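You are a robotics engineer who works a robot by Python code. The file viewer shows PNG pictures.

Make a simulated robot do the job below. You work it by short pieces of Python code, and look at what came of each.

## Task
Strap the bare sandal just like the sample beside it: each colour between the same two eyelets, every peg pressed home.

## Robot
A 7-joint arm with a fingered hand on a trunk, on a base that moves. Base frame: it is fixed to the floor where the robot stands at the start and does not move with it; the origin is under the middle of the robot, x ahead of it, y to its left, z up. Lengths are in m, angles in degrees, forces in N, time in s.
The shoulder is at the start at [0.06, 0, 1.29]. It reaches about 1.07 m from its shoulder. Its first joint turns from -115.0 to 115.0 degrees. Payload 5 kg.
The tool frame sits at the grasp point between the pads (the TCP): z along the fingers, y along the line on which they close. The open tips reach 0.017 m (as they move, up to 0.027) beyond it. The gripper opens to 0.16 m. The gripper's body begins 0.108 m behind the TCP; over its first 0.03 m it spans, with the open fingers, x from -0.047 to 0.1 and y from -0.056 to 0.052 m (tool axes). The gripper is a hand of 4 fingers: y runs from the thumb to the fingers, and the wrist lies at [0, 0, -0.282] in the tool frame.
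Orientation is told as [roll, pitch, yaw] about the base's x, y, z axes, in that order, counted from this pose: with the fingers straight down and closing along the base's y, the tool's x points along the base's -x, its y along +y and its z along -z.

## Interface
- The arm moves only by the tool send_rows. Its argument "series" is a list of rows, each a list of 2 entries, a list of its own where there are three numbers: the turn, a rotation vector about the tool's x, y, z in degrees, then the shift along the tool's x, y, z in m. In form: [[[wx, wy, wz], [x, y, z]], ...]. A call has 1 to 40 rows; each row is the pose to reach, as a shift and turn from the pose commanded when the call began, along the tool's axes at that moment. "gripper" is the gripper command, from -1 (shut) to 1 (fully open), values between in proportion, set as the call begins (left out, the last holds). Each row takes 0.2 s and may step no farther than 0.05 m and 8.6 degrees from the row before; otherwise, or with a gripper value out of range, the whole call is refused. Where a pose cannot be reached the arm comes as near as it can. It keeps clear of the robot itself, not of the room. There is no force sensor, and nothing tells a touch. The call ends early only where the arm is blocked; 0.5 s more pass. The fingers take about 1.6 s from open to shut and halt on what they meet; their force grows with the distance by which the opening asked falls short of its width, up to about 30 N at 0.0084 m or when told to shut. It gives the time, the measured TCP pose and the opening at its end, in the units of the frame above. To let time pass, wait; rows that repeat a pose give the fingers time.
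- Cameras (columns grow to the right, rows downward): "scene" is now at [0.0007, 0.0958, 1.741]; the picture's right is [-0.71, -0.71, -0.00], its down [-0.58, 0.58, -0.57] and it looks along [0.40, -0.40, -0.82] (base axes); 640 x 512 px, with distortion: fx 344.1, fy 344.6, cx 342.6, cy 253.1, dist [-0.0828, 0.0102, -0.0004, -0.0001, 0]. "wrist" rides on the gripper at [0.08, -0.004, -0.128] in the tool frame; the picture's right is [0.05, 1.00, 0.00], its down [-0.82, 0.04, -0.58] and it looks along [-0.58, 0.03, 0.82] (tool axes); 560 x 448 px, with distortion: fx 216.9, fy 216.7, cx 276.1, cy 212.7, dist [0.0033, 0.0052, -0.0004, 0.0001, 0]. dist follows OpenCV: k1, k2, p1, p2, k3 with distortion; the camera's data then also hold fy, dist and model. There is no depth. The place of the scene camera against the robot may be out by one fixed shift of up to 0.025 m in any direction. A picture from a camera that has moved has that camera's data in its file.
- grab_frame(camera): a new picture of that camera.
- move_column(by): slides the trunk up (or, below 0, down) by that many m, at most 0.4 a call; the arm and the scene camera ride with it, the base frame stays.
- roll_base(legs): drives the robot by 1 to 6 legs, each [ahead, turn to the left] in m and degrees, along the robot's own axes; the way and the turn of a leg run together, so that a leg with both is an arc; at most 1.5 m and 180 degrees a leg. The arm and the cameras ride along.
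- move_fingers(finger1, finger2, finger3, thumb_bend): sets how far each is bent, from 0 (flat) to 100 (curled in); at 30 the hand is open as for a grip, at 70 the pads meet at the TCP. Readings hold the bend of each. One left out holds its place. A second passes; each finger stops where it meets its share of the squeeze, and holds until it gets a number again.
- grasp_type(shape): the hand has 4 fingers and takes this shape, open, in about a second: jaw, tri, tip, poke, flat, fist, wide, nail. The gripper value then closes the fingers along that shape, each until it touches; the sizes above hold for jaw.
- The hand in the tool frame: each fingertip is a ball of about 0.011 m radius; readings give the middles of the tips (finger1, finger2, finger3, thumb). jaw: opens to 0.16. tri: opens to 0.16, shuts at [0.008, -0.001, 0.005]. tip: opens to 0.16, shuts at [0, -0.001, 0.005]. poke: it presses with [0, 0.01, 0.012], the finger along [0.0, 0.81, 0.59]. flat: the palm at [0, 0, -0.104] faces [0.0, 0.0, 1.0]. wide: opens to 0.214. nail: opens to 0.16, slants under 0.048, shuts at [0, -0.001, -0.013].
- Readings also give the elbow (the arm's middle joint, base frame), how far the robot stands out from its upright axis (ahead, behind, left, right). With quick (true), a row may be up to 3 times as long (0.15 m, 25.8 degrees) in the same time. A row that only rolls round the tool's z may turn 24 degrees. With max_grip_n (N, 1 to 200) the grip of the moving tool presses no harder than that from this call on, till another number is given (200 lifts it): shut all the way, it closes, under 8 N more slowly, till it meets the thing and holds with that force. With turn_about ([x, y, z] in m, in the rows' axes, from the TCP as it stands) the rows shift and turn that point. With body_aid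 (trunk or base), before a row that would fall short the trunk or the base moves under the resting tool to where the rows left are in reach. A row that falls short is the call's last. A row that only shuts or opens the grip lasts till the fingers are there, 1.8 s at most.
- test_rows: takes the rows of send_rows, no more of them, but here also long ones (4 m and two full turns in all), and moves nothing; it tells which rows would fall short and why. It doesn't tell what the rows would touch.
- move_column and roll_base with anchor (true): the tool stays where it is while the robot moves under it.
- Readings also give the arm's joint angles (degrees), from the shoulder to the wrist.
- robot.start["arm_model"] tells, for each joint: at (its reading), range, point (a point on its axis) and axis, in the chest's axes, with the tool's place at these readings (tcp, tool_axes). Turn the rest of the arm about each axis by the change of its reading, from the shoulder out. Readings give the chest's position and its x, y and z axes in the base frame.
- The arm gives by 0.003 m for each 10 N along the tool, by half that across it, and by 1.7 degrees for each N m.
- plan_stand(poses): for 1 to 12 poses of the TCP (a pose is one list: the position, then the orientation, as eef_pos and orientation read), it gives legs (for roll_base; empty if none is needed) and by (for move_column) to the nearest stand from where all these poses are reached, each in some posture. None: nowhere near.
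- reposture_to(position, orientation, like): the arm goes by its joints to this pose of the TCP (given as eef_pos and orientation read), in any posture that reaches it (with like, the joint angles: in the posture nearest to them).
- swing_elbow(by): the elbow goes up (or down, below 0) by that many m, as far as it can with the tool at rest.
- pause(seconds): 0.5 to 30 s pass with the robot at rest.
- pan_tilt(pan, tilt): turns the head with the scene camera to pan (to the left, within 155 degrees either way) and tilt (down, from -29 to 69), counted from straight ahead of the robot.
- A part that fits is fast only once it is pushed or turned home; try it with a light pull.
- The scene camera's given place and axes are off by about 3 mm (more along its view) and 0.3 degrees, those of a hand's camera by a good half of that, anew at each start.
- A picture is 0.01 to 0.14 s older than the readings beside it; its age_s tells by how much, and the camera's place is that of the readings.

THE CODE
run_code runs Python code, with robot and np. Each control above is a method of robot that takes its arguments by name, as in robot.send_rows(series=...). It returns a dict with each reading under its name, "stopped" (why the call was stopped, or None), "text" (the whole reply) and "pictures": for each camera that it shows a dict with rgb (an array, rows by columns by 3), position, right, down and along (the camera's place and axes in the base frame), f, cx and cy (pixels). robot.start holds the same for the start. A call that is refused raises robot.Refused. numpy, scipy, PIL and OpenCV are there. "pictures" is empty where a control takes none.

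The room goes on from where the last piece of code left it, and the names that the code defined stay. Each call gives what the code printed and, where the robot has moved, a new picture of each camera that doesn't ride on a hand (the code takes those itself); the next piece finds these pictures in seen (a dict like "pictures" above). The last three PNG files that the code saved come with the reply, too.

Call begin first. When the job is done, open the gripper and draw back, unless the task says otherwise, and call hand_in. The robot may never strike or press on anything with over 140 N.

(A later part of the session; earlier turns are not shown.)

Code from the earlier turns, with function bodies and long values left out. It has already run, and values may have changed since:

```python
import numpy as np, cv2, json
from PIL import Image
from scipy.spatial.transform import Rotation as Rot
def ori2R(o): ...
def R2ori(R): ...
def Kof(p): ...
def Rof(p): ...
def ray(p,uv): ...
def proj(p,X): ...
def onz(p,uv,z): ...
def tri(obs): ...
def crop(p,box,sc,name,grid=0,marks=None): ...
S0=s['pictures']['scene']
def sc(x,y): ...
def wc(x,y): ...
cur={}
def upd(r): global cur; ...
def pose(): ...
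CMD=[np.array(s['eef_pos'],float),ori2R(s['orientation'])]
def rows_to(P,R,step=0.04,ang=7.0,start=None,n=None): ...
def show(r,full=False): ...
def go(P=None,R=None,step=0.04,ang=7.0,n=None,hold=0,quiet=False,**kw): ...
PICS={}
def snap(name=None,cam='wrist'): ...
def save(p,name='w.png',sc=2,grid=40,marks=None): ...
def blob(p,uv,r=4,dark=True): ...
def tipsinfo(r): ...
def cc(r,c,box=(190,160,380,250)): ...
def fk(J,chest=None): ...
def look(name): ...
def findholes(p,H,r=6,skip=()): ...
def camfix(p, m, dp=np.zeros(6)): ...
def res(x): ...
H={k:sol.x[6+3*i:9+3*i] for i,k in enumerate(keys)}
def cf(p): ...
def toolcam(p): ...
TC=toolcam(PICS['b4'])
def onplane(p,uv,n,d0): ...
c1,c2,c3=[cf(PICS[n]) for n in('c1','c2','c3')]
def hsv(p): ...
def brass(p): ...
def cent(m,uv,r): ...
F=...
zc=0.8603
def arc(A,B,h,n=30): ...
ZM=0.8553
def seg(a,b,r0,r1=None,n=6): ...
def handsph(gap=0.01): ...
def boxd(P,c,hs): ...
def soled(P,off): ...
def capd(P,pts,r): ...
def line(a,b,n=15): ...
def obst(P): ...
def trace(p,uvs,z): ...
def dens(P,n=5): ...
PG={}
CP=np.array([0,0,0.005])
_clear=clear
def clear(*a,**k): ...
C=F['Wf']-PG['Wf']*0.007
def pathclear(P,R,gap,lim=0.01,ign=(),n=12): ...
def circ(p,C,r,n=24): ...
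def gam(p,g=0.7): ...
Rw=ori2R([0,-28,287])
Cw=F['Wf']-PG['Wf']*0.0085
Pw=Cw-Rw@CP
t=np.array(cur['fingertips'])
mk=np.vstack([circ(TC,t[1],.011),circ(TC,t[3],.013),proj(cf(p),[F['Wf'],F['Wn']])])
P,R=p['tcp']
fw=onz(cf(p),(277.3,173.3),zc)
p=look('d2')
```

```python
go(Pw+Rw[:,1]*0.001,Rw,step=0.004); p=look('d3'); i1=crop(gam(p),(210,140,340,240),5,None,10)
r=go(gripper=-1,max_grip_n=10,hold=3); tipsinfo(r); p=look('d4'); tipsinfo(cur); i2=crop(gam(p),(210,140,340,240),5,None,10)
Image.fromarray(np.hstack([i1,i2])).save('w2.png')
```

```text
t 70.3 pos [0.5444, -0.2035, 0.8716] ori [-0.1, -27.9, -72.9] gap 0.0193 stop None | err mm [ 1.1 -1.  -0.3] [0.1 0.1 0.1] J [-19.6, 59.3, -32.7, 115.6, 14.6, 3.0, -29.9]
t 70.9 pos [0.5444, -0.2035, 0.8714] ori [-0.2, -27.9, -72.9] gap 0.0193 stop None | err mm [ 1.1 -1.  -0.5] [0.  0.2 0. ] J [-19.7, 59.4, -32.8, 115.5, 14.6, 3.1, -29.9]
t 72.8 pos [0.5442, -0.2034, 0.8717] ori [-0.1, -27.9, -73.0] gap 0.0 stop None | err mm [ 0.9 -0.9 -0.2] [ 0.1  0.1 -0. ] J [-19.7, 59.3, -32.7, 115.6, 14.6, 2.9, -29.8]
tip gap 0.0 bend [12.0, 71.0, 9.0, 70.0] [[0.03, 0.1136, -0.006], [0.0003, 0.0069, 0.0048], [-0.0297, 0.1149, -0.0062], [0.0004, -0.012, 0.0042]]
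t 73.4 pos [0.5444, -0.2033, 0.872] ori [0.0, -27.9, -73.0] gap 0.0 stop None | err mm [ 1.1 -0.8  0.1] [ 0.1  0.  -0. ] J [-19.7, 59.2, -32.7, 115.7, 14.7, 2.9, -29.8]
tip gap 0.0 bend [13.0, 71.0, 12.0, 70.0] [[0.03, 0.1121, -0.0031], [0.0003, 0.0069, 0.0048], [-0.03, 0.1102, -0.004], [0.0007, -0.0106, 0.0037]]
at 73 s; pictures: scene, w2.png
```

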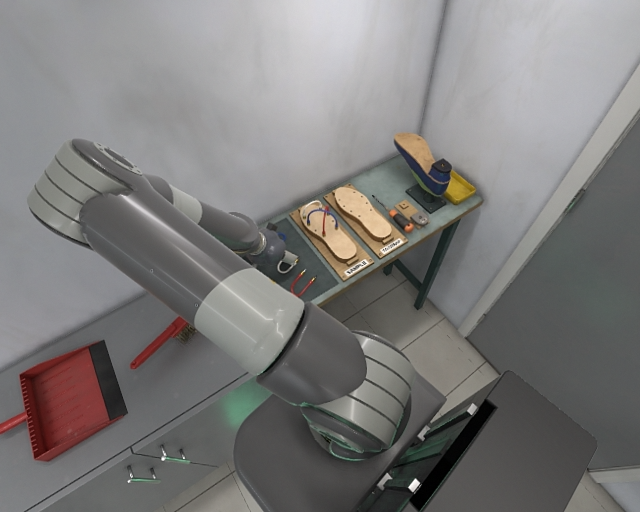

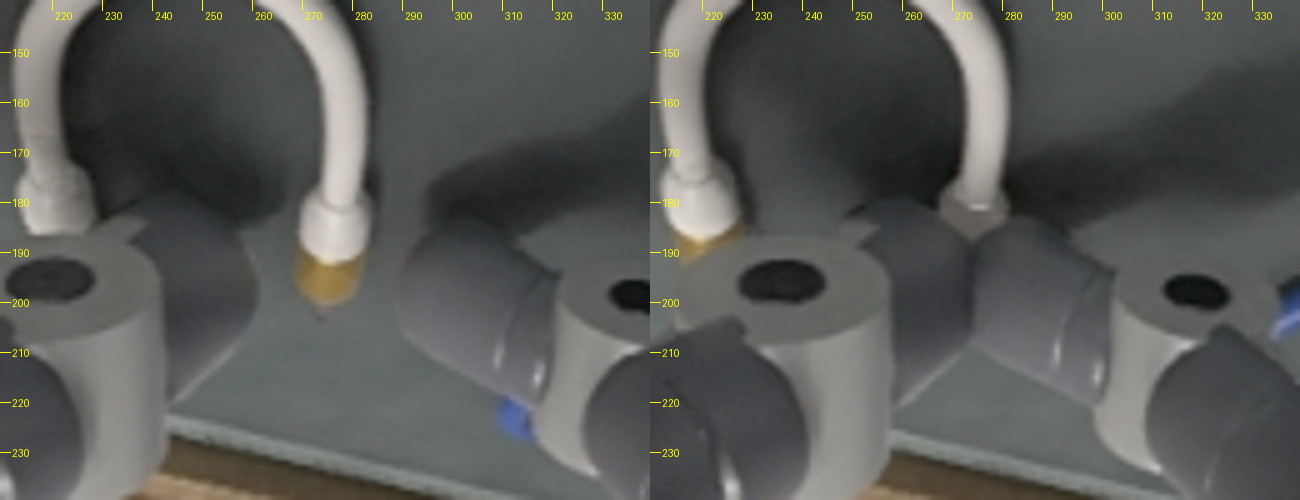

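```python
r=go(gripper=-0.76,max_grip_n=200,hold=4); p=look('d5'); tipsinfo(cur); i1=crop(gam(p),(210,140,340,240),5,None,10)
Pw2=Pw+Rw[:,1]*0.001+PG['Wf']*0.006
go(Pw2+[0,0,0.002],Rw)
ims=[i1]
for dz in (0,-0.0015,-0.003,-0.0045):
    go(Pw2+[0,0,dz],Rw,quiet=True); p=look('e'); tipsinfo(cur)
    print(dz,cent(brass(p),(760/2,316/2),12).round(2))
    ims.append(crop(gam(p),(210,140,340,240),5,None,10))
go(Pw2,Rw)
Image.fromarray(np.vstack([np.hstack(ims[:2]),np.hstack(ims[3:5])])).save('w2.png'); save(p)
```

```text
t 75.8 pos [0.543, -0.2029, 0.8723] ori [-0.3, -27.7, -72.9] gap 0.0202 stop None | err mm [-0.3 -0.4  0.4] [ 0.2  0.3 -0. ] J [-19.7, 59.3, -32.8, 115.6, 14.6, 3.2, -29.9]
t 76.7 pos [0.5439, -0.2026, 0.8722] ori [-0.2, -27.8, -72.9] gap 0.0201 stop None | err mm [ 0.6 -0.1  0.3] [0.1 0.2 0. ] J [-19.7, 59.4, -32.7, 115.6, 14.6, 3.1, -29.9]
tip gap 0.0201 bend [1.0, 65.0, 3.0, 65.0] [[0.0305, 0.1248, -0.0147], [0.0002, 0.0205, 0.0057], [-0.0301, 0.122, -0.0121], [0.0002, -0.0225, 0.004]]
t 78.8 pos [0.5451, -0.208, 0.8745] ori [-0.1, -27.8, -72.9] gap 0.0193 stop None | err mm [0.2 0.3 0.6] [0.2 0.1 0.1] J [-18.8, 59.1, -32.6, 115.2, 14.2, 3.2, -30.3]
t 80.5 pos [0.546, -0.2076, 0.8718] ori [-0.1, -27.8, -72.9] gap 0.0186 stop None | err mm [ 1.1  0.7 -0.1] [0.2 0.1 0.1] J [-18.9, 59.4, -32.6, 115.1, 14.2, 3.2, -30.2]
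tip gap 0.0186 bend [1.0, 65.0, 3.0, 66.0] [[0.0305, 0.1248, -0.0147], [0.0002, 0.0205, 0.0057], [-0.0301, 0.122, -0.0121], [-0.0007, -0.0223, 0.0043]]
0 [387.5  175.17]
t 83.0 pos [0.5456, -0.2079, 0.8713] ori [-0.2, -27.9, -72.9] gap 0.0195 stop None | err mm [0.7 0.4 0.9] [0.  0.2 0. ] J [-18.9, 59.5, -32.6, 115.0, 14.2, 3.1, -30.2]
tip gap 0.0195 bend [1.0, 65.0, 3.0, 65.0] [[0.0305, 0.1248, -0.0147], [0.0002, 0.0205, 0.0057], [-0.0301, 0.122, -0.0121], [-0.0007, -0.0223, 0.0043]]
code16:10: RuntimeWarning: invalid value encountered in scalar divide
  w=m*(((xx-u)**2+(yy-v)**2)<r*r); u,v=(w*xx).sum()/w.sum(),(w*yy).sum()/w.sum()
-0.0015 [nan nan]
t 85.0 pos [0.546, -0.2077, 0.8714] ori [-0.1, -27.9, -72.8] gap 0.0193 stop None | err mm [1.1 0.6 2.5] [0.1 0.1 0.2] J [-19.0, 59.5, -32.7, 115.0, 14.2, 3.3, -30.2]
tip gap 0.0193 bend [1.0, 65.0, 3.0, 65.0] [[0.0305, 0.1248, -0.0147], [0.0002, 0.0205, 0.0057], [-0.0301, 0.122, -0.0121], [-0.0007, -0.0223, 0.0043]]
-0.003 [387.92 175.47]
t 87.6 pos [0.5457, -0.2079, 0.8711] ori [-0.4, -28.0, -72.8] gap 0.0198 stop None | err mm [0.8 0.4 3.7] [-0.1  0.3  0. ] J [-19.1, 59.7, -32.8, 114.8, 14.2, 3.5, -30.2]
tip gap 0.0198 bend [1.0, 65.0, 3.0, 65.0] [[0.0305, 0.1248, -0.0147], [0.0002, 0.0205, 0.0057], [-0.0301, 0.122, -0.0121], [-0.0007, -0.0223, 0.0043]]
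-0.0045 [nan nan]
t 88.5 pos [0.5461, -0.2084, 0.8738] ori [-0.2, -27.9, -73.0] gap 0.0187 stop None | err mm [ 1.2 -0.1  1.9] [ 0.   0.2 -0.1] J [-18.9, 59.3, -32.7, 115.1, 14.1, 3.2, -30.2]
at 89 s; pictures: scene, w2.png, w.png
```

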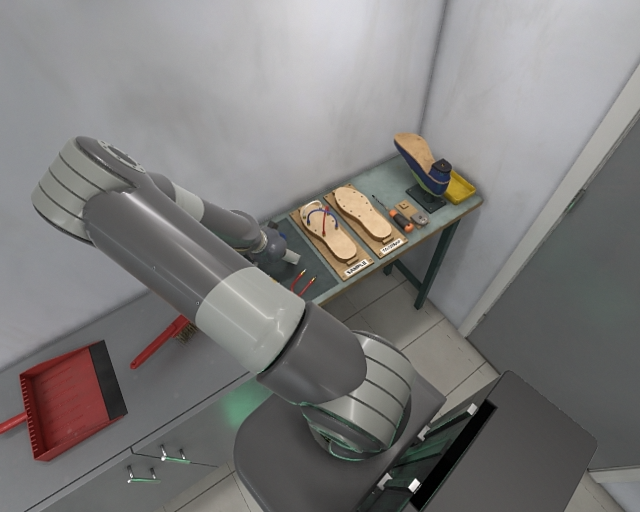

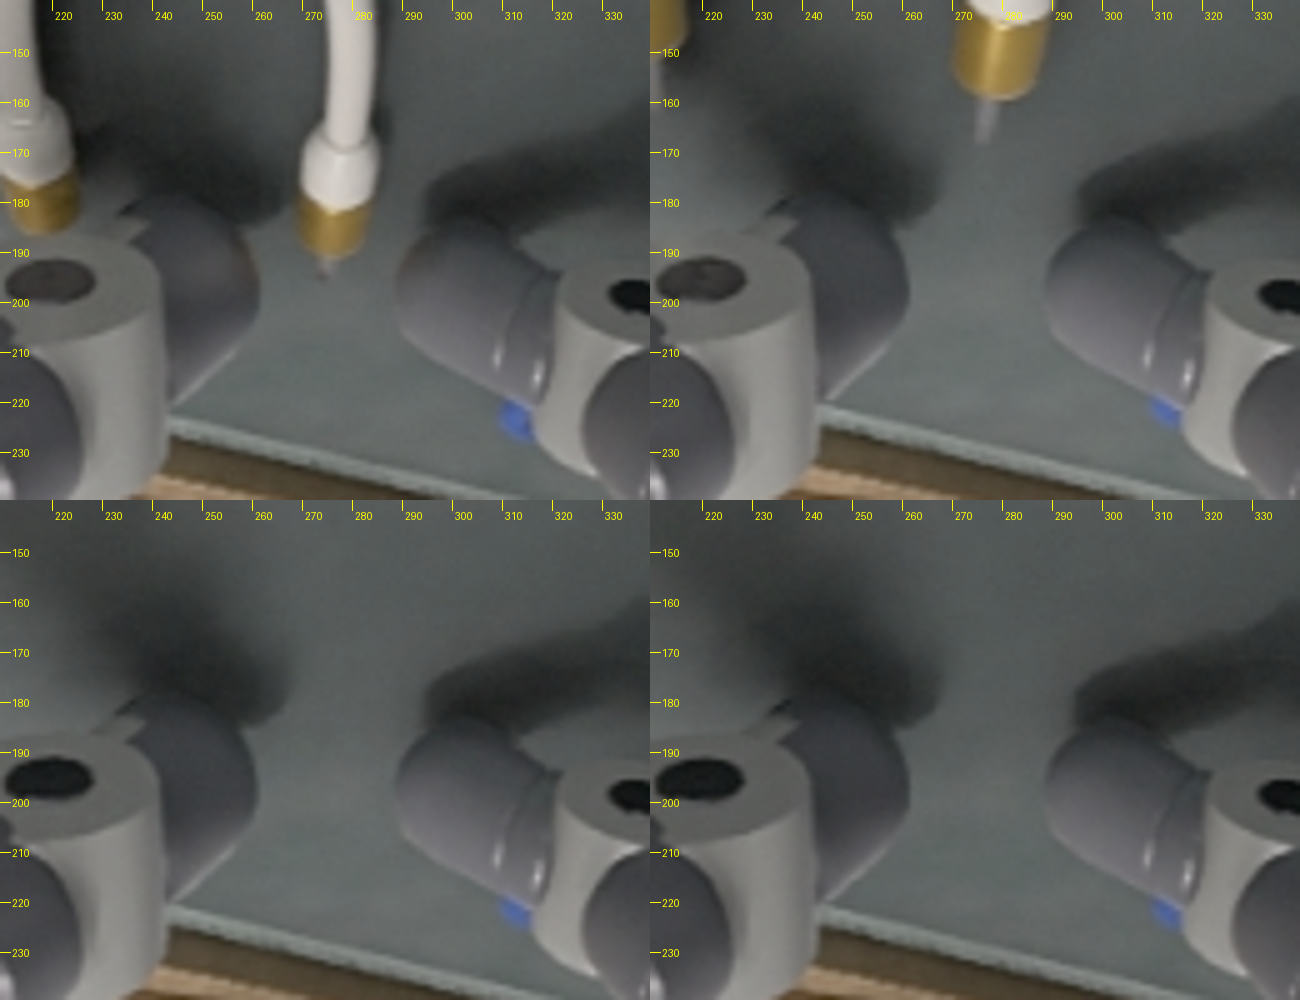

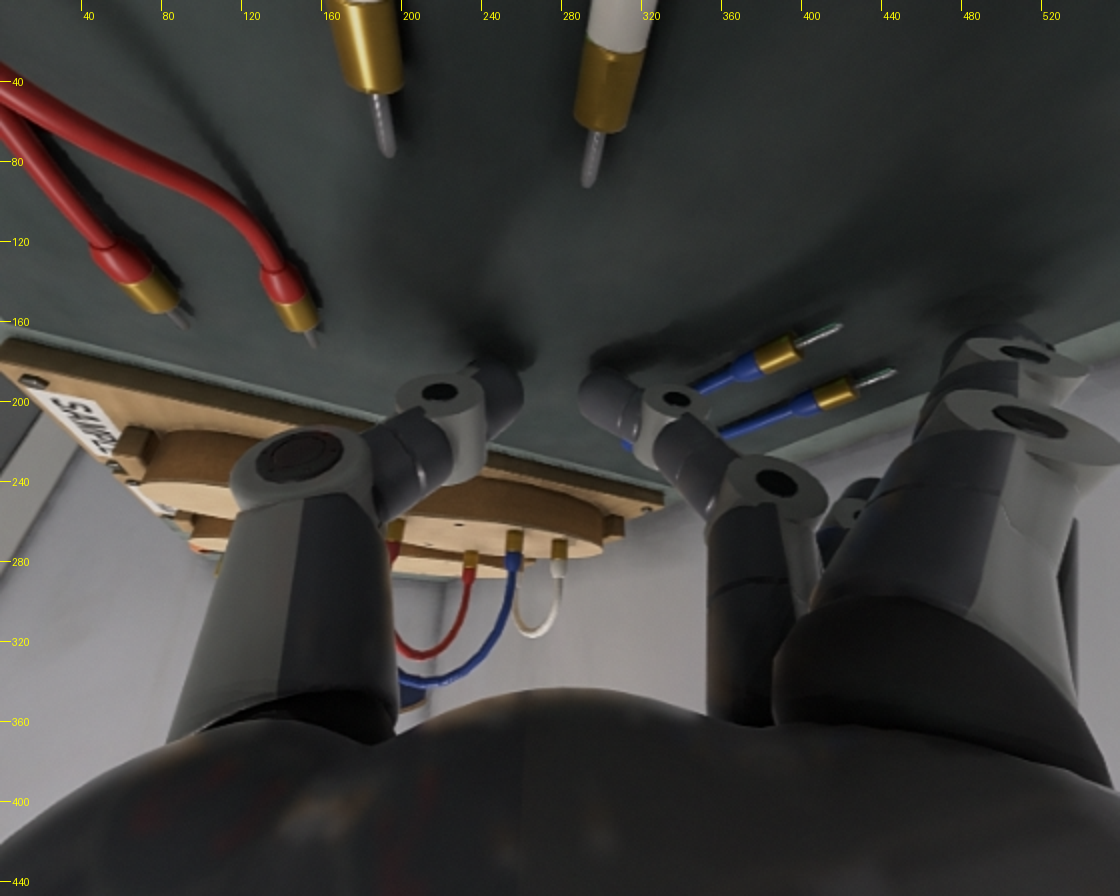

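```python
pe=p
p0=snap('f0')
go([0.525,-0.13,0.93],[0,-5,287],step=0.05,ang=8.5)
p1=snap('f1'); print(robot.grab_frame(camera='wrist')['text'][:60])
save(p0,'w2.png'); save(p1,'w3.png')
```

```text
t 90.5 pos [0.5265, -0.1296, 0.9301] ori [0.1, -5.2, -72.7] gap 0.0193 stop None | err mm [1.5 0.4 0.1] [-0.2 -0.2  0.3] J [0.7, 41.7, -14.2, 116.6, 8.0, 23.8, -47.5]
taken
at 91 s; pictures: scene, w2.png, w3.png
```

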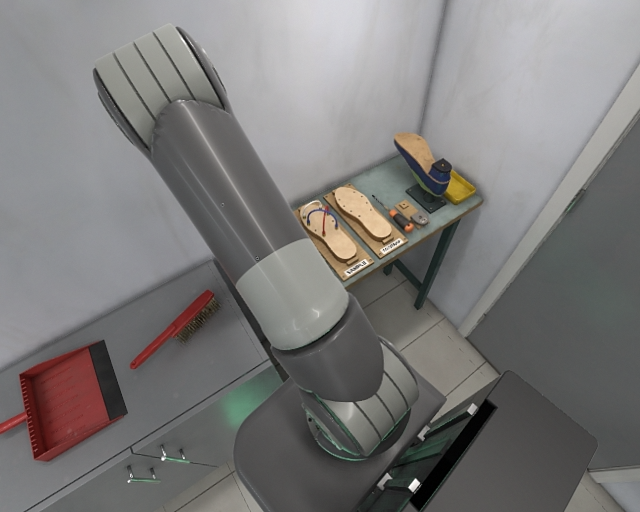

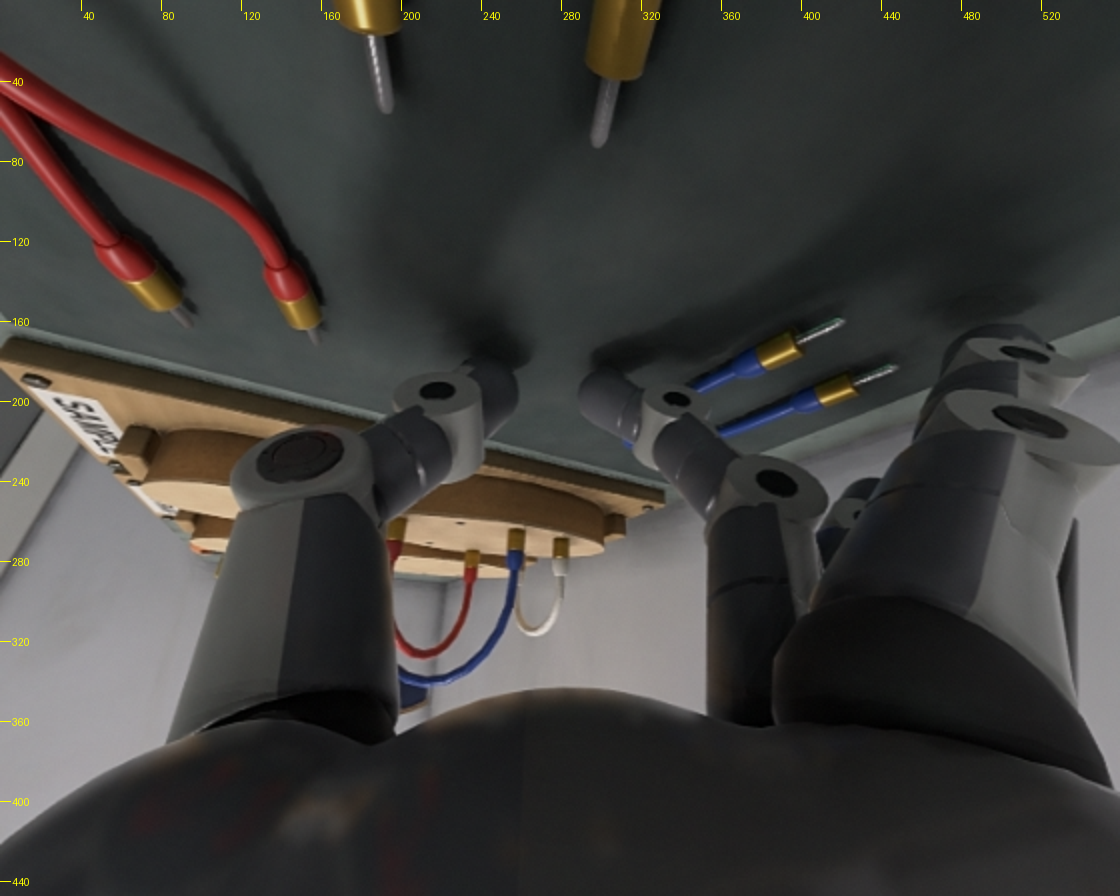

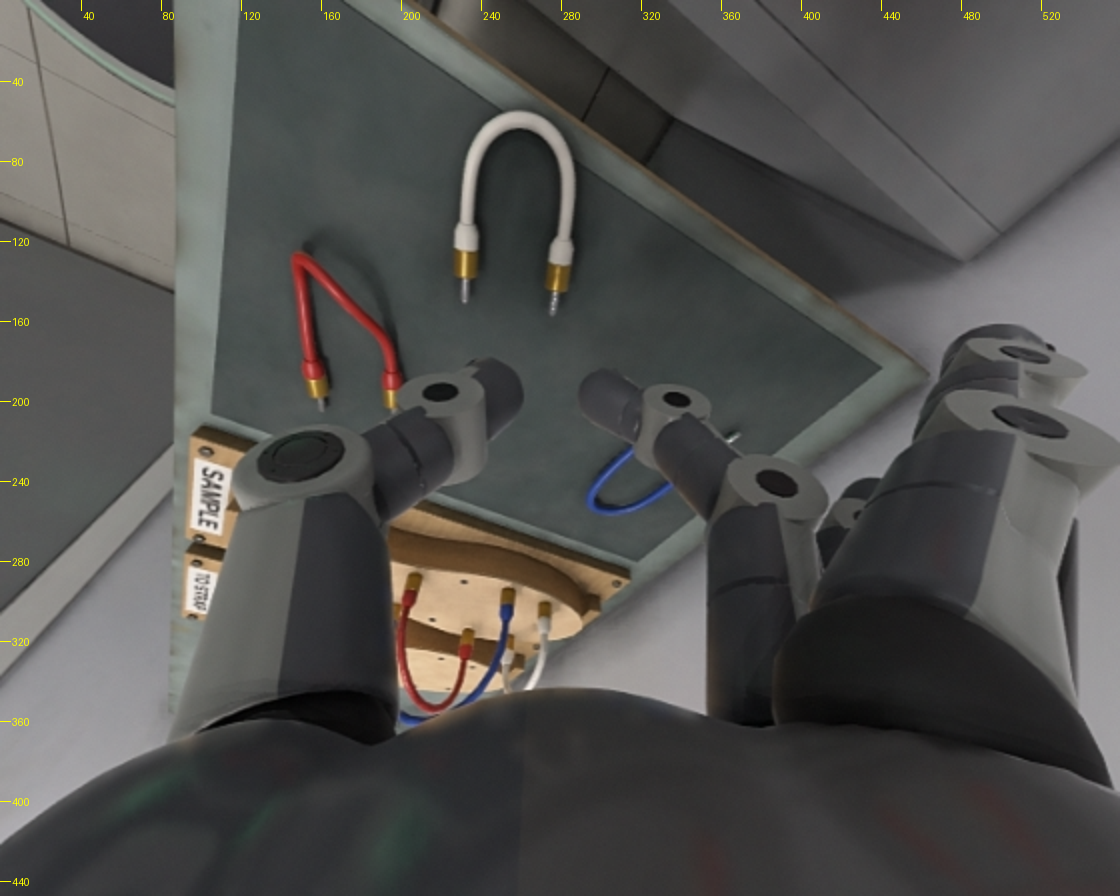

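```python
q=robot.grab_frame(camera='wrist')['pictures']['wrist']; q=dict(q); q['tcp']=pose(); qc=cf(q)
av=np.array([0.25,-0.968,0])
f1=onz(cf(p1),(279,139),zc); guess=f1-av*0.017
m=brass(q); u=proj(qc,guess)[0]
sub=m[int(u[1])-28:int(u[1])+28,int(u[0])-18:int(u[0])+18]
if sub.sum()>30:
    yy,xx=np.mgrid[0:sub.shape[0],0:sub.shape[1]]
    fnow=onz(qc,(int(u[0])-18+(sub*xx).sum()/sub.sum(),int(u[1])-28+(sub*yy).sum()/sub.sum()),zc)
else: fnow=guess
T=fnow-av*0.026; T[2]=0.8722
Rn=CMD[1]
way=[T+[0,0,0.025],T+[0,0,0.008],T,T]+[T+av*0.01*k for k in range(1,11)]
if np.linalg.norm(way[0]-CMD[0])>0.049: way=[(way[0]+CMD[0])/2]+way
rows=[[[0,0,0],list(map(float,Rn.T@(w-CMD[0])))] for w in way]
r=upd(robot.send_rows(series=rows,gripper=-1)); CMD[0]=way[-1]
p2=snap('f2'); show(r); print(f1,fnow,T)
save(q,'w2.png'); save(p2,'w3.png')
```

```text
t 94.0 pos [0.5424, -0.1864, 0.8714] ori [0.2, -4.8, -72.7] gap 0.0 stop None | err mm [ 1.4 -0.6 -0.8] [ 0.2 -0.1  0.3] J [10.5, 51.0, -10.0, 108.6, 6.9, 21.2, -50.8]
[ 0.52324434 -0.11436304  0.8603    ] [ 0.522508   -0.11416867  0.8603    ] [ 0.516008   -0.08900067  0.8722    ]
at 94 s; pictures: scene, w2.png, w3.png
```

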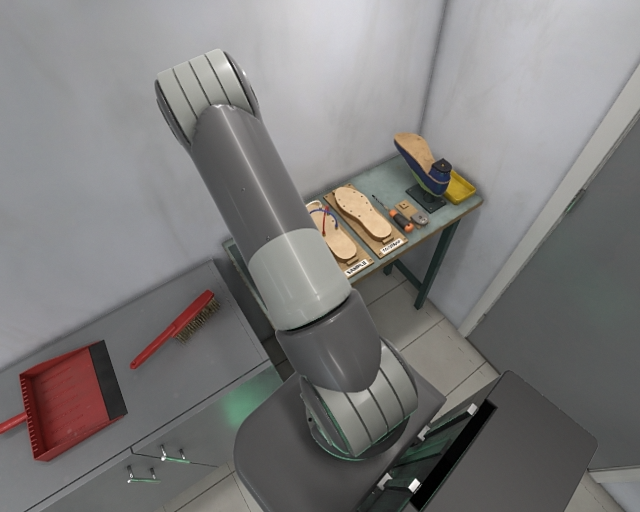

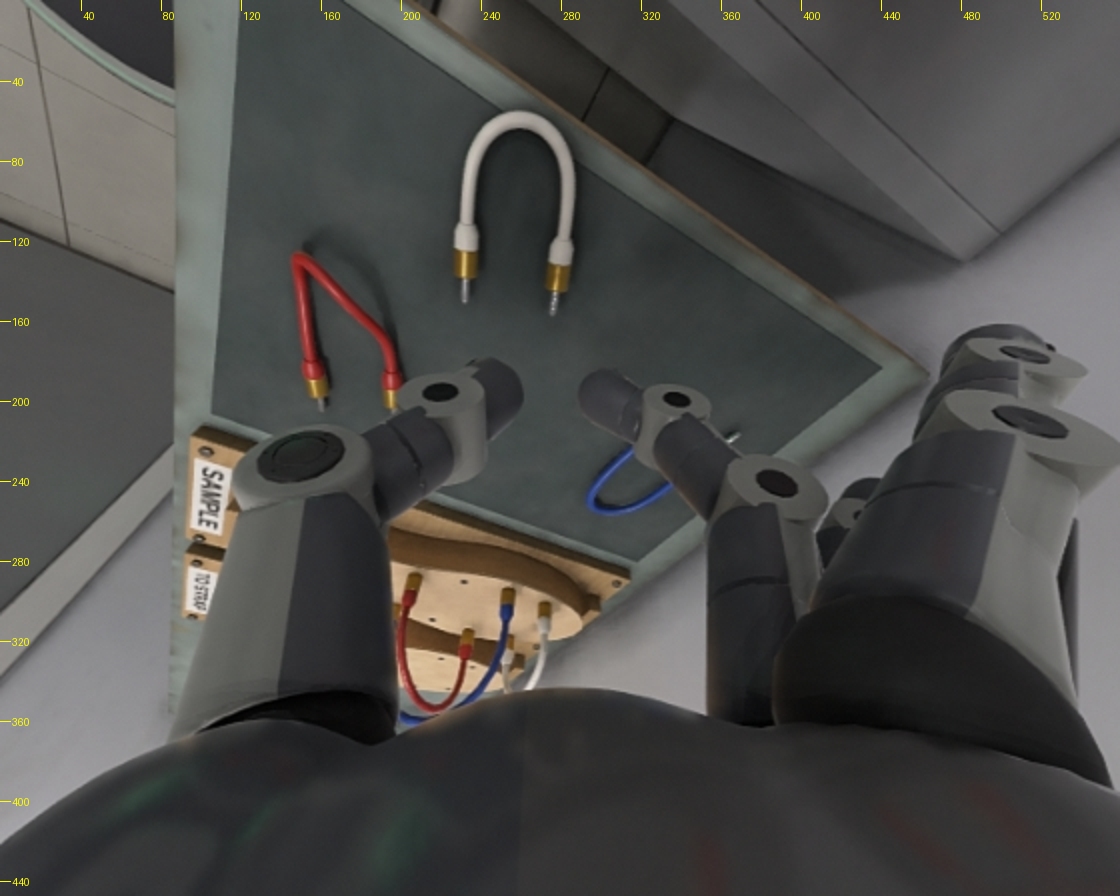

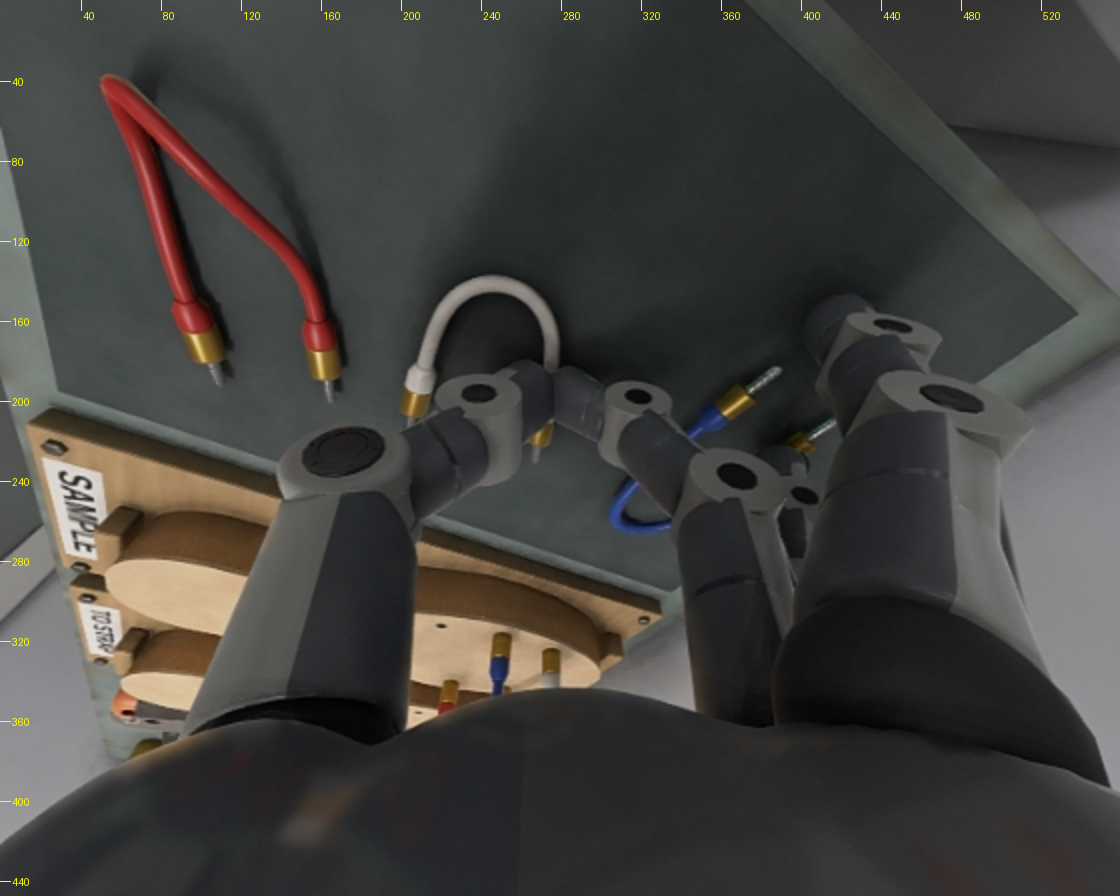

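```python
tipsinfo(cur)
r=go(CMD[0]+[0,0,0.02],gripper=-0.76,hold=2); tipsinfo(r)
pa=snap('f3'); r=upd(robot.pause(seconds=1.0)); tipsinfo(r); show(r); pb=snap('f4')
Image.fromarray(np.vstack([crop(gam(x),(130,100,450,280),3.5,None,10) for x in(pa,pb)])).save('w2.png')
```

```text
tip gap 0.0 bend [28.0, 71.0, 28.0, 70.0] [[0.0293, 0.0946, 0.004], [0.0001, 0.0075, 0.0063], [-0.0301, 0.0945, 0.0034], [0.0002, -0.009, 0.0026]]
t 95.4 pos [0.5414, -0.1857, 0.8913] ori [0.1, -4.8, -72.8] gap 0.0179 stop None | err mm [ 0.4  0.1 -0.9] [ 0.2 -0.   0.2] J [9.8, 48.4, -10.8, 109.6, 6.0, 23.1, -50.9]
tip gap 0.0179 bend [4.0, 65.0, 3.0, 66.0] [[0.0298, 0.1218, -0.0127], [-0.0007, 0.0202, 0.0075], [-0.0305, 0.1221, -0.0117], [-0.0007, -0.0224, 0.0043]]
tip gap 0.0181 bend [2.0, 65.0, 1.0, 65.0] [[0.03, 0.1245, -0.0147], [-0.0007, 0.0202, 0.0075], [-0.0301, 0.1256, -0.0148], [-0.0007, -0.0224, 0.0043]]
t 97.3 pos [0.5414, -0.1857, 0.8913] ori [0.1, -4.8, -72.8] gap 0.0181 stop None | err mm [ 0.4  0.1 -0.9] [ 0.2 -0.   0.2] J [9.8, 48.4, -10.8, 109.6, 6.0, 23.1, -50.9]
at 98 s; pictures: scene, w2.png
```

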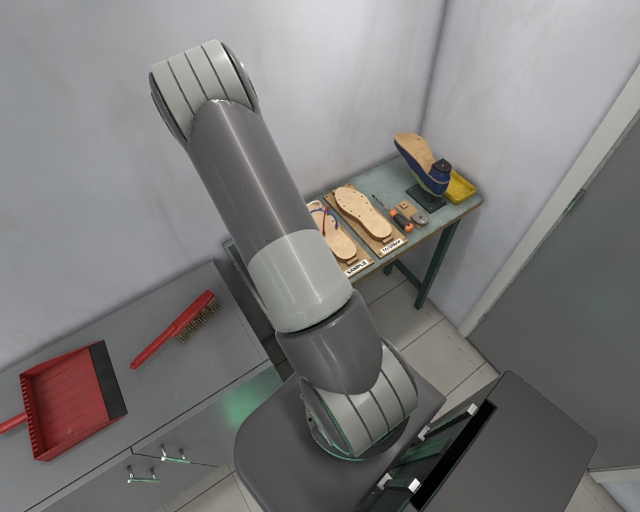

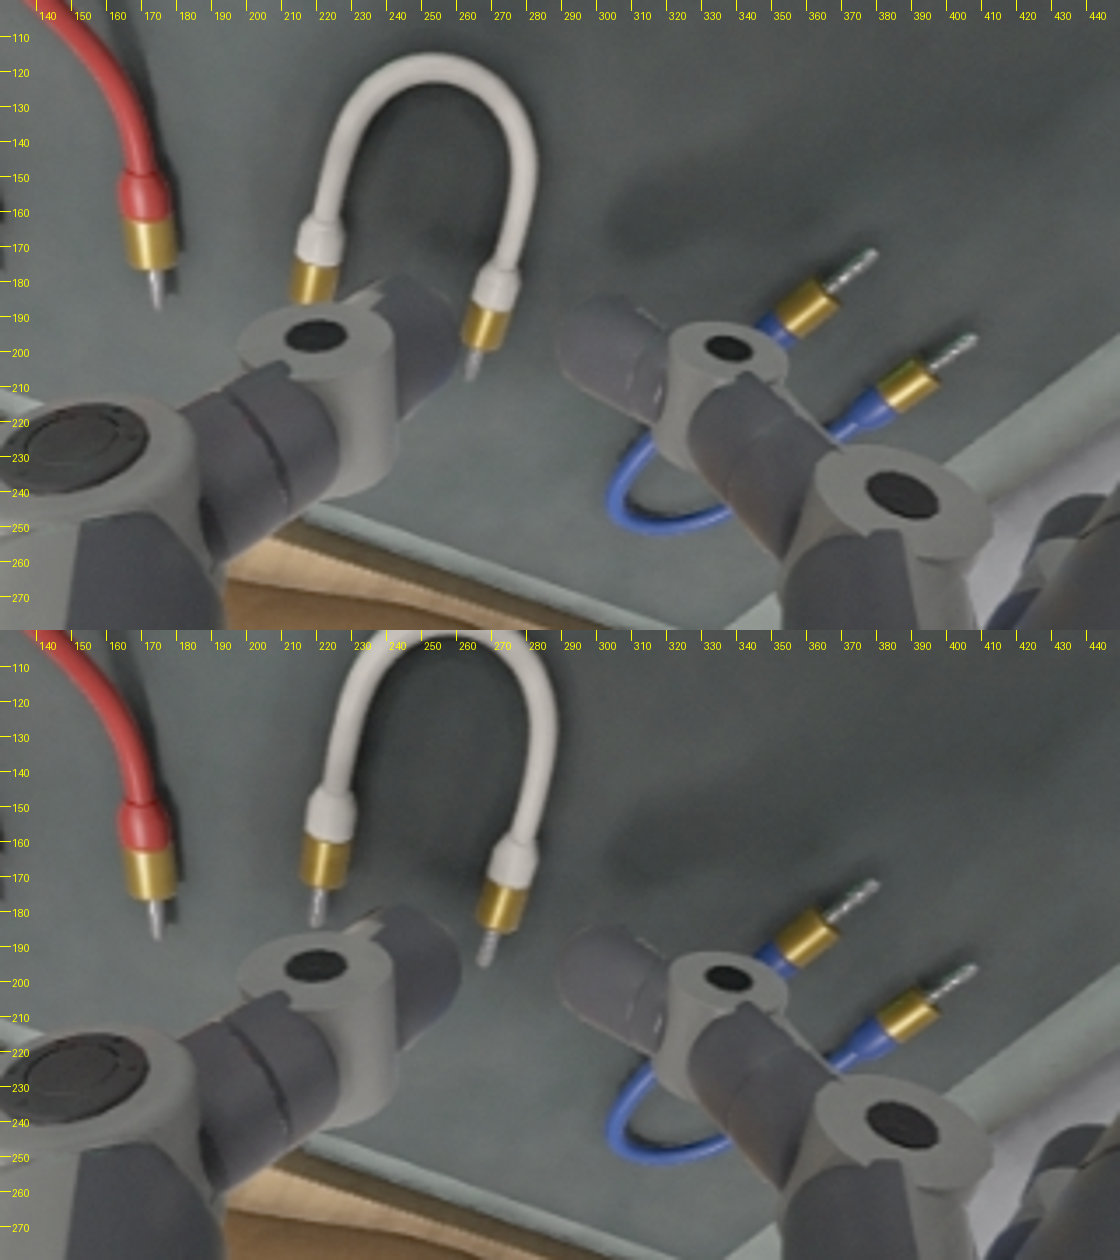

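```python
def ferrs(q,z=zc,box=(0.475,0.585,-0.24,-0.05)):
    m=brass(q); n,lab,st,ce=cv2.connectedComponentsWithStats((m>0.6).astype(np.uint8)); out=[]; qc=cf(q)
    for i in range(1,n):
        if 25<st[i,4]<900:
            X=onz(qc,ce[i],z)
            if box[0]<X[0]<box[1] and box[2]<X[1]<box[3]: out.append(X)
    return sorted(out,key=lambda X:X[0])
d=onz(cf(pb),(220,184),zc)-onz(cf(pb),(224.5,146),zc); av=d/np.linalg.norm(d); yw=np.degrees(np.arctan2(av[1],av[0]))
n0=ferrs(pb)[0]; print(yw,n0)
Rn=ori2R([0,0,yw])
r=upd(robot.grasp_type(shape='nail'))
Tz=n0-av*0.045; Tz[2]=0.885
go(Tz,Rn,gripper=-0.74,hold=4,max_grip_n=200)
qa=snap('g0'); fa=ferrs(qa); print(fa)
qb=snap('g1'); fb=ferrs(qb); print(fb)
lat=np.array([-av[1],av[0],0])
cand=[X for X in fb if abs((X-n0)@lat)<0.015]
if cand:
    fn=cand[0]; ca=[X for X in fa if abs((X-n0)@lat)<0.015]
    moving=(not ca) or np.linalg.norm(ca[0]-fn)>0.001
    T=fn-av*(0.017 if moving else 0.002); T[2]=0.8545
    way=[T+[0,0,0.018],T+[0,0,0.005],T]
    rows=[[[0,0,0],list(map(float,Rn.T@(w-CMD[0])))] for w in way]
    r=upd(robot.send_rows(series=rows)); CMD[0]=T; show(r)
    r=go(gripper=-1,max_grip_n=5); tipsinfo(r)
    qc_=snap('g2')
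    r=go(T+[0,0,0.032],step=0.008); tipsinfo(r)
    qd=snap('g3')
    Image.fromarray(np.vstack([np.hstack([crop(gam(x),(170,110,380,290),2.8,None,10) for x in pr]) for pr in((qa,qb),(qc_,qd))])).save('w2.png')
else: save(qb,'w2.png')
```

```text
-84.83549153747649 [ 0.49730286 -0.19011664  0.8603    ]
t 103.9 pos [0.493, -0.1455, 0.8854] ori [0.0, -0.2, -85.0] gap 0.071 stop None | err mm [-0.3 -0.2  0.4] [-0.2 -0.  -0.2] J [10.6, 46.1, -8.8, 117.4, 15.5, 20.5, -46.7]
[array([ 0.49424543, -0.13867812,  0.8603    ]), array([ 0.53463293, -0.13746667,  0.8603    ])]
[array([ 0.49408154, -0.13599653,  0.8603    ]), array([ 0.53444726, -0.1345408 ,  0.8603    ])]
t 105.8 pos [0.4932, -0.1194, 0.8537] ori [0.1, -0.2, -84.9] gap 0.0203 stop None | err mm [ 0.6 -0.3 -0.8] [-0.2 -0.1 -0.1] J [9.0, 50.1, -6.9, 117.1, 17.9, 15.9, -43.8]
t 107.8 pos [0.4935, -0.1197, 0.8546] ori [0.3, -0.2, -84.9] gap 0.0014 stop None | err mm [ 0.9 -0.6  0.1] [-0.2 -0.3 -0.1] J [9.2, 49.9, -6.7, 117.3, 18.0, 15.6, -43.9]
nail gap 0.0014 bend [12.0, 74.0, 10.0, 60.0] [[0.0302, 0.113, -0.0056], [-0.0002, 0.0102, -0.0111], [-0.0297, 0.1133, -0.0063], [0.0002, -0.0153, -0.0127]]
t 109.7 pos [0.4927, -0.1202, 0.8859] ori [0.1, -0.2, -84.9] gap 0.0006 stop None | err mm [ 0.1 -1.1 -0.6] [-0.2 -0.1 -0.1] J [7.5, 45.6, -8.6, 118.9, 16.2, 19.4, -43.7]
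nail gap 0.0006 bend [23.0, 74.0, 13.0, 60.0] [[0.0296, 0.0997, 0.0022], [-0.0002, 0.0102, -0.0111], [-0.03, 0.1106, -0.0018], [0.0002, -0.0153, -0.0127]]
at 111 s; pictures: scene, w2.png
```

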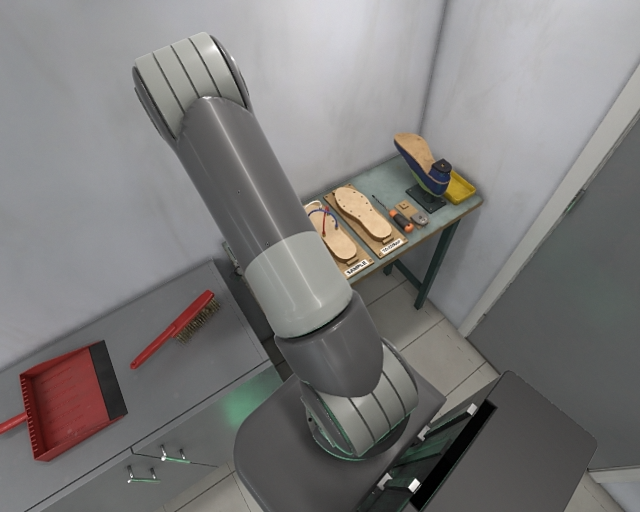

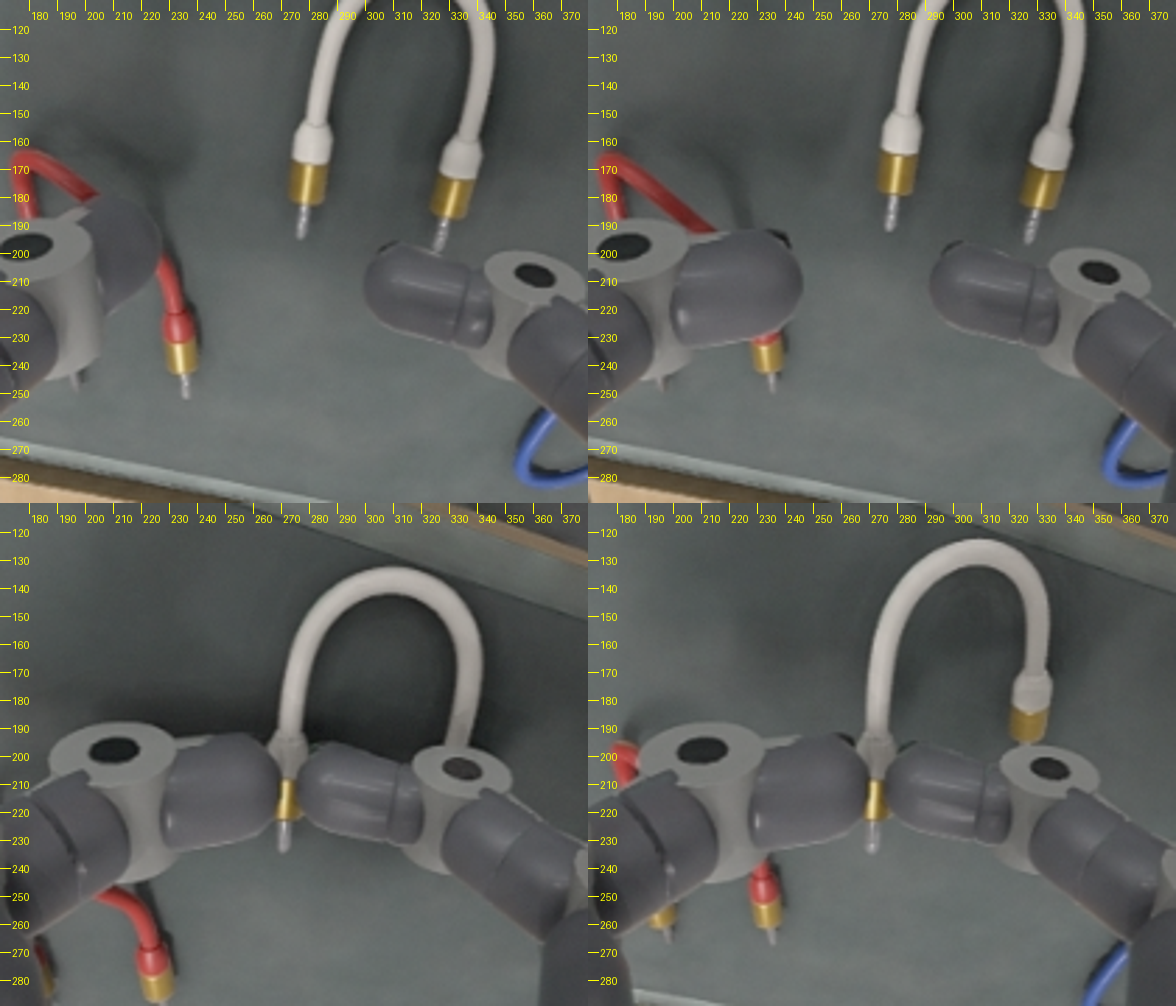

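```python
r=go([0.50,-0.17,0.93],step=0.015); tipsinfo(r); pa=snap('g4')
r=upd(robot.pause(seconds=3)); tipsinfo(r); show(r); pb=snap('g5')
Image.fromarray(np.hstack([crop(gam(x),(220,100,360,260),5,None,10) for x in(pa,pb)])).save('w2.png'); save(pb)
```

```text
t 114.7 pos [0.5006, -0.1702, 0.9295] ori [0.0, -0.1, -84.9] gap 0.0005 stop None | err mm [ 0.6 -0.2 -0.5] [-0.1 -0.  -0.1] J [11.5, 41.2, -11.0, 116.6, 10.9, 27.5, -48.3]
nail gap 0.0005 bend [23.0, 74.0, 13.0, 60.0] [[0.0296, 0.0997, 0.0022], [-0.0002, 0.0102, -0.0111], [-0.0304, 0.1087, -0.0025], [0.0002, -0.0153, -0.0127]]
nail gap 0.0005 bend [23.0, 74.0, 13.0, 60.0] [[0.0296, 0.0997, 0.0022], [-0.0002, 0.0102, -0.0111], [-0.0306, 0.1098, -0.0017], [0.0002, -0.0153, -0.0127]]
t 118.2 pos [0.5009, -0.1699, 0.9294] ori [0.0, -0.2, -85.0] gap 0.0005 stop None | err mm [ 0.9  0.1 -0.6] [-0.2 -0.  -0.2] J [11.4, 41.2, -11.1, 116.5, 11.0, 27.4, -48.2]
at 118 s; pictures: scene, w2.png, w.png
```

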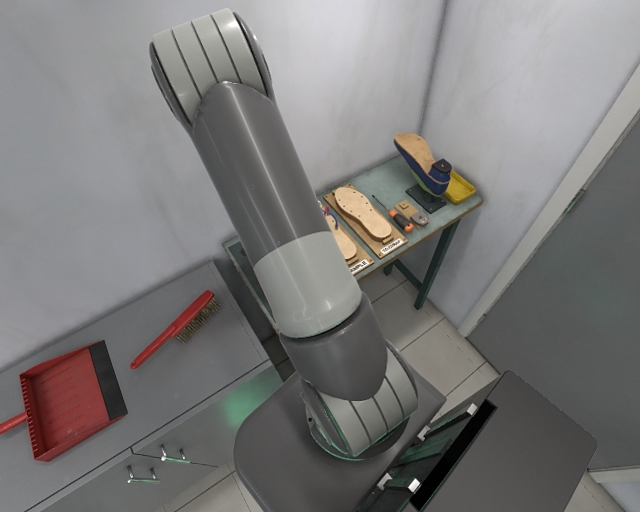

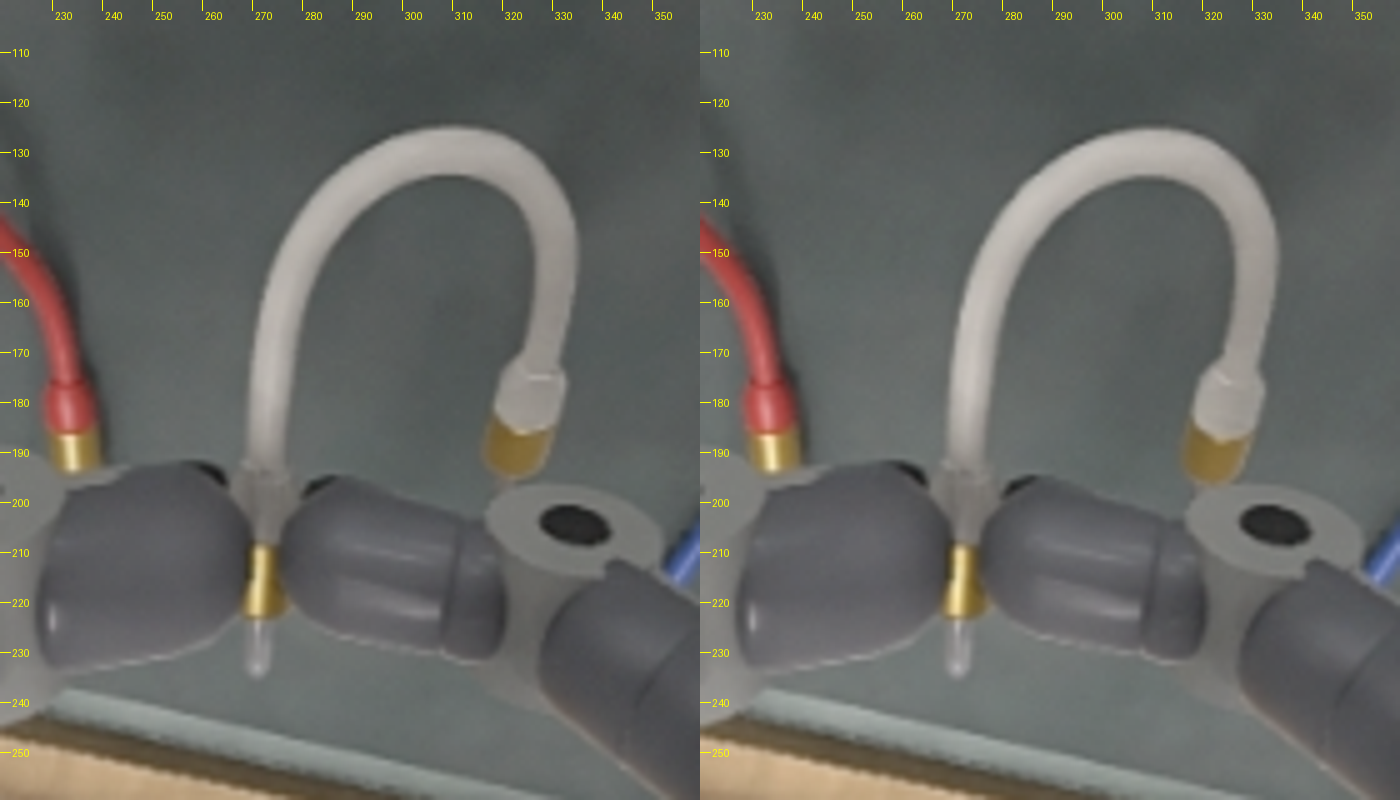

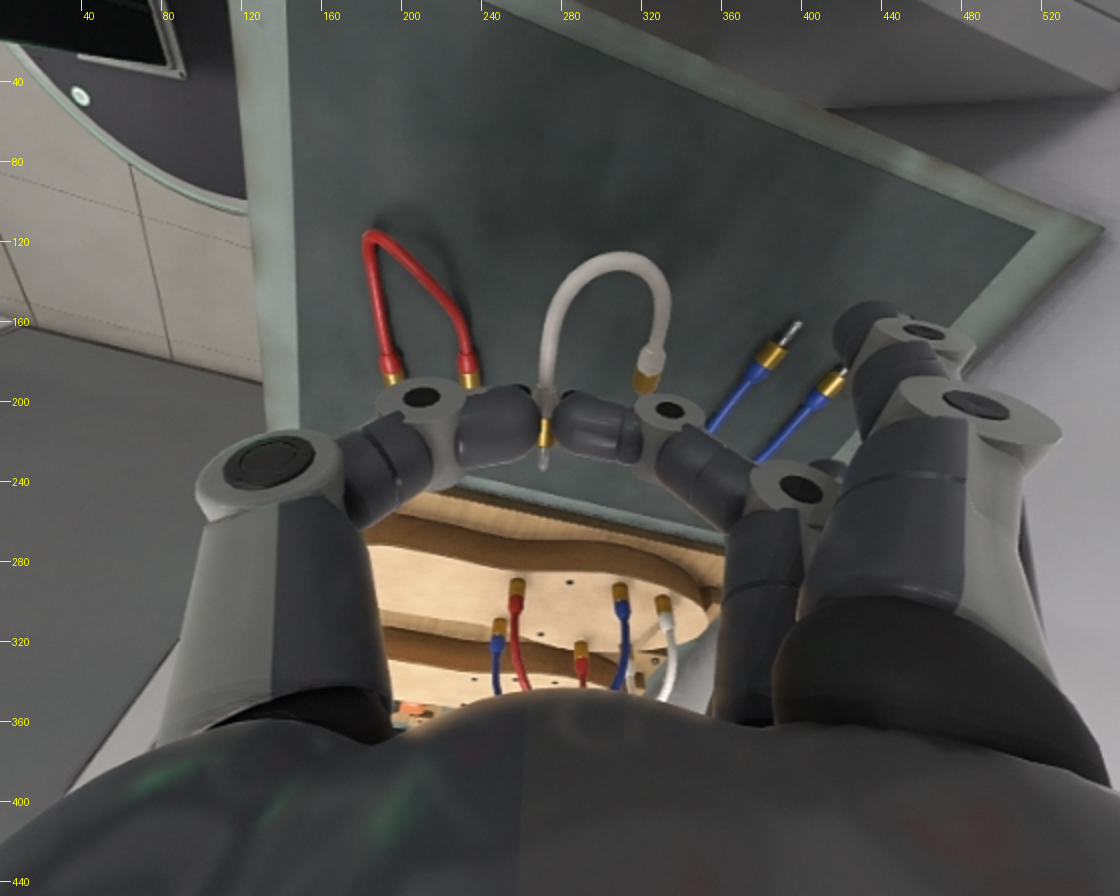

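```python
print(cur['text'])
def Rfrom(z,x):
    z=np.array(z,float);z/=np.linalg.norm(z);x=np.array(x,float);x-=z*(x@z);x/=np.linalg.norm(x);return np.stack([x,np.cross(z,x),z],1)
for P,o in [([0.28,0.25,1.50],[0,0,275]),([0.25,0.25,1.55],[0,60,250]),([0.25,0.28,1.55],[0,80,90]),([0.27,0.2,1.55],[0,90,275]),([0.30,0.1,1.55],[0,90,0])]:
    print(P,o,robot.test_rows(series=rows_to([0.45,-0.15,1.1],CMD[1],n=1)+rows_to(P,ori2R(o),n=1))['text'],'\n')
crop(gam(pb,0.55),(245,180,300,240),18,'w2.png',5)
```

```text
time: 118.2
eef_pos: [0.5009, -0.1699, 0.9294]
orientation: [0.0, -0.2, -85.0]
finger_gap: 0.0005
shape: nail
bend: [23.0, 74.0, 13.0, 60.0]
fingertips: [[0.0296, 0.0997, 0.0022], [-0.0002, 0.0102, -0.0111], [-0.0306, 0.1098, -0.0017], [0.0002, -0.0153, -0.0127]]
joint angles: [11.4, 41.2, -11.1, 116.5, 11.0, 27.4, -48.2]
elbow: [0.3371, -0.0627, 1.5561]
trunk travel left (down, up): [-0.899, 0.091]
robot x, y, heading: [0.0004, -0.0009, 0.0]
stands out: [0.627, 0.302, 0.345, 0.345]
chest position: [0.0006, -0.0011, 1.2895]
chest axes: [[1.0, 0.0, -0.0001], [0.0, 1.0, 0.0], [0.0001, 0.0, 1.0]]
head pan, tilt: [-44.9, 55.5]
[0.28, 0.25, 1.5] [0, 0, 275] every row is in reach
fingertips at the last pose, as now bent (base frame): [[0.377, 0.289, 1.497], [0.29, 0.251, 1.51], [0.393, 0.23, 1.501], [0.265, 0.249, 1.512]] 

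[0.25, 0.25, 1.55] [0, 60, 250] would fall short: row 2 (row 2: joint 3 at its end (1 is at the shoulder); short by 0.176 m and 18.0 degrees; the last pose is in reach with the trunk moved by -0.35 m; with body_aid the robot looks for a place from which the rows are in reach)
fingertips at the last pose, as now bent (base frame): [[0.35, 0.232, 1.574], [0.256, 0.238, 1.555], [0.348, 0.197, 1.524], [0.232, 0.245, 1.556]] 

[0.25, 0.28, 1.55] [0, 80, 90] would fall short: row 2 (row 2: joint 6, 7 at its end (1 is at the shoulder); short by 0.258 m and 69.0 degrees; another posture of the arm reaches the last pose; with body_aid the robot looks for a place from which the rows are in reach)
fingertips at the last pose, as now bent (base frame): [[0.15, 0.274, 1.578], [0.24, 0.291, 1.551], [0.14, 0.288, 1.52], [0.265, 0.293, 1.552]] 

[0.27, 0.2, 1.55] [0, 90, 275] every row is in reach
fingertips at the last pose, as now bent (base frame): [[0.37, 0.211, 1.579], [0.281, 0.191, 1.549], [0.38, 0.208, 1.519], [0.257, 0.186, 1.549]] 

[0.3, 0.1, 1.55] [0, 90, 0] would fall short: row 2 (row 2: joint 6 at its end (1 is at the shoulder); short by 0.21 m and 47.0 degrees; another posture of the arm reaches the last pose; with body_aid the robot looks for a place from which the rows are in reach)
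fingertips at the last pose, as now bent (base frame): [[0.298, 0.201, 1.579], [0.311, 0.111, 1.549], [0.302, 0.211, 1.519], [0.313, 0.086, 1.549]]
at 118 s; pictures: scene, w2.png
```

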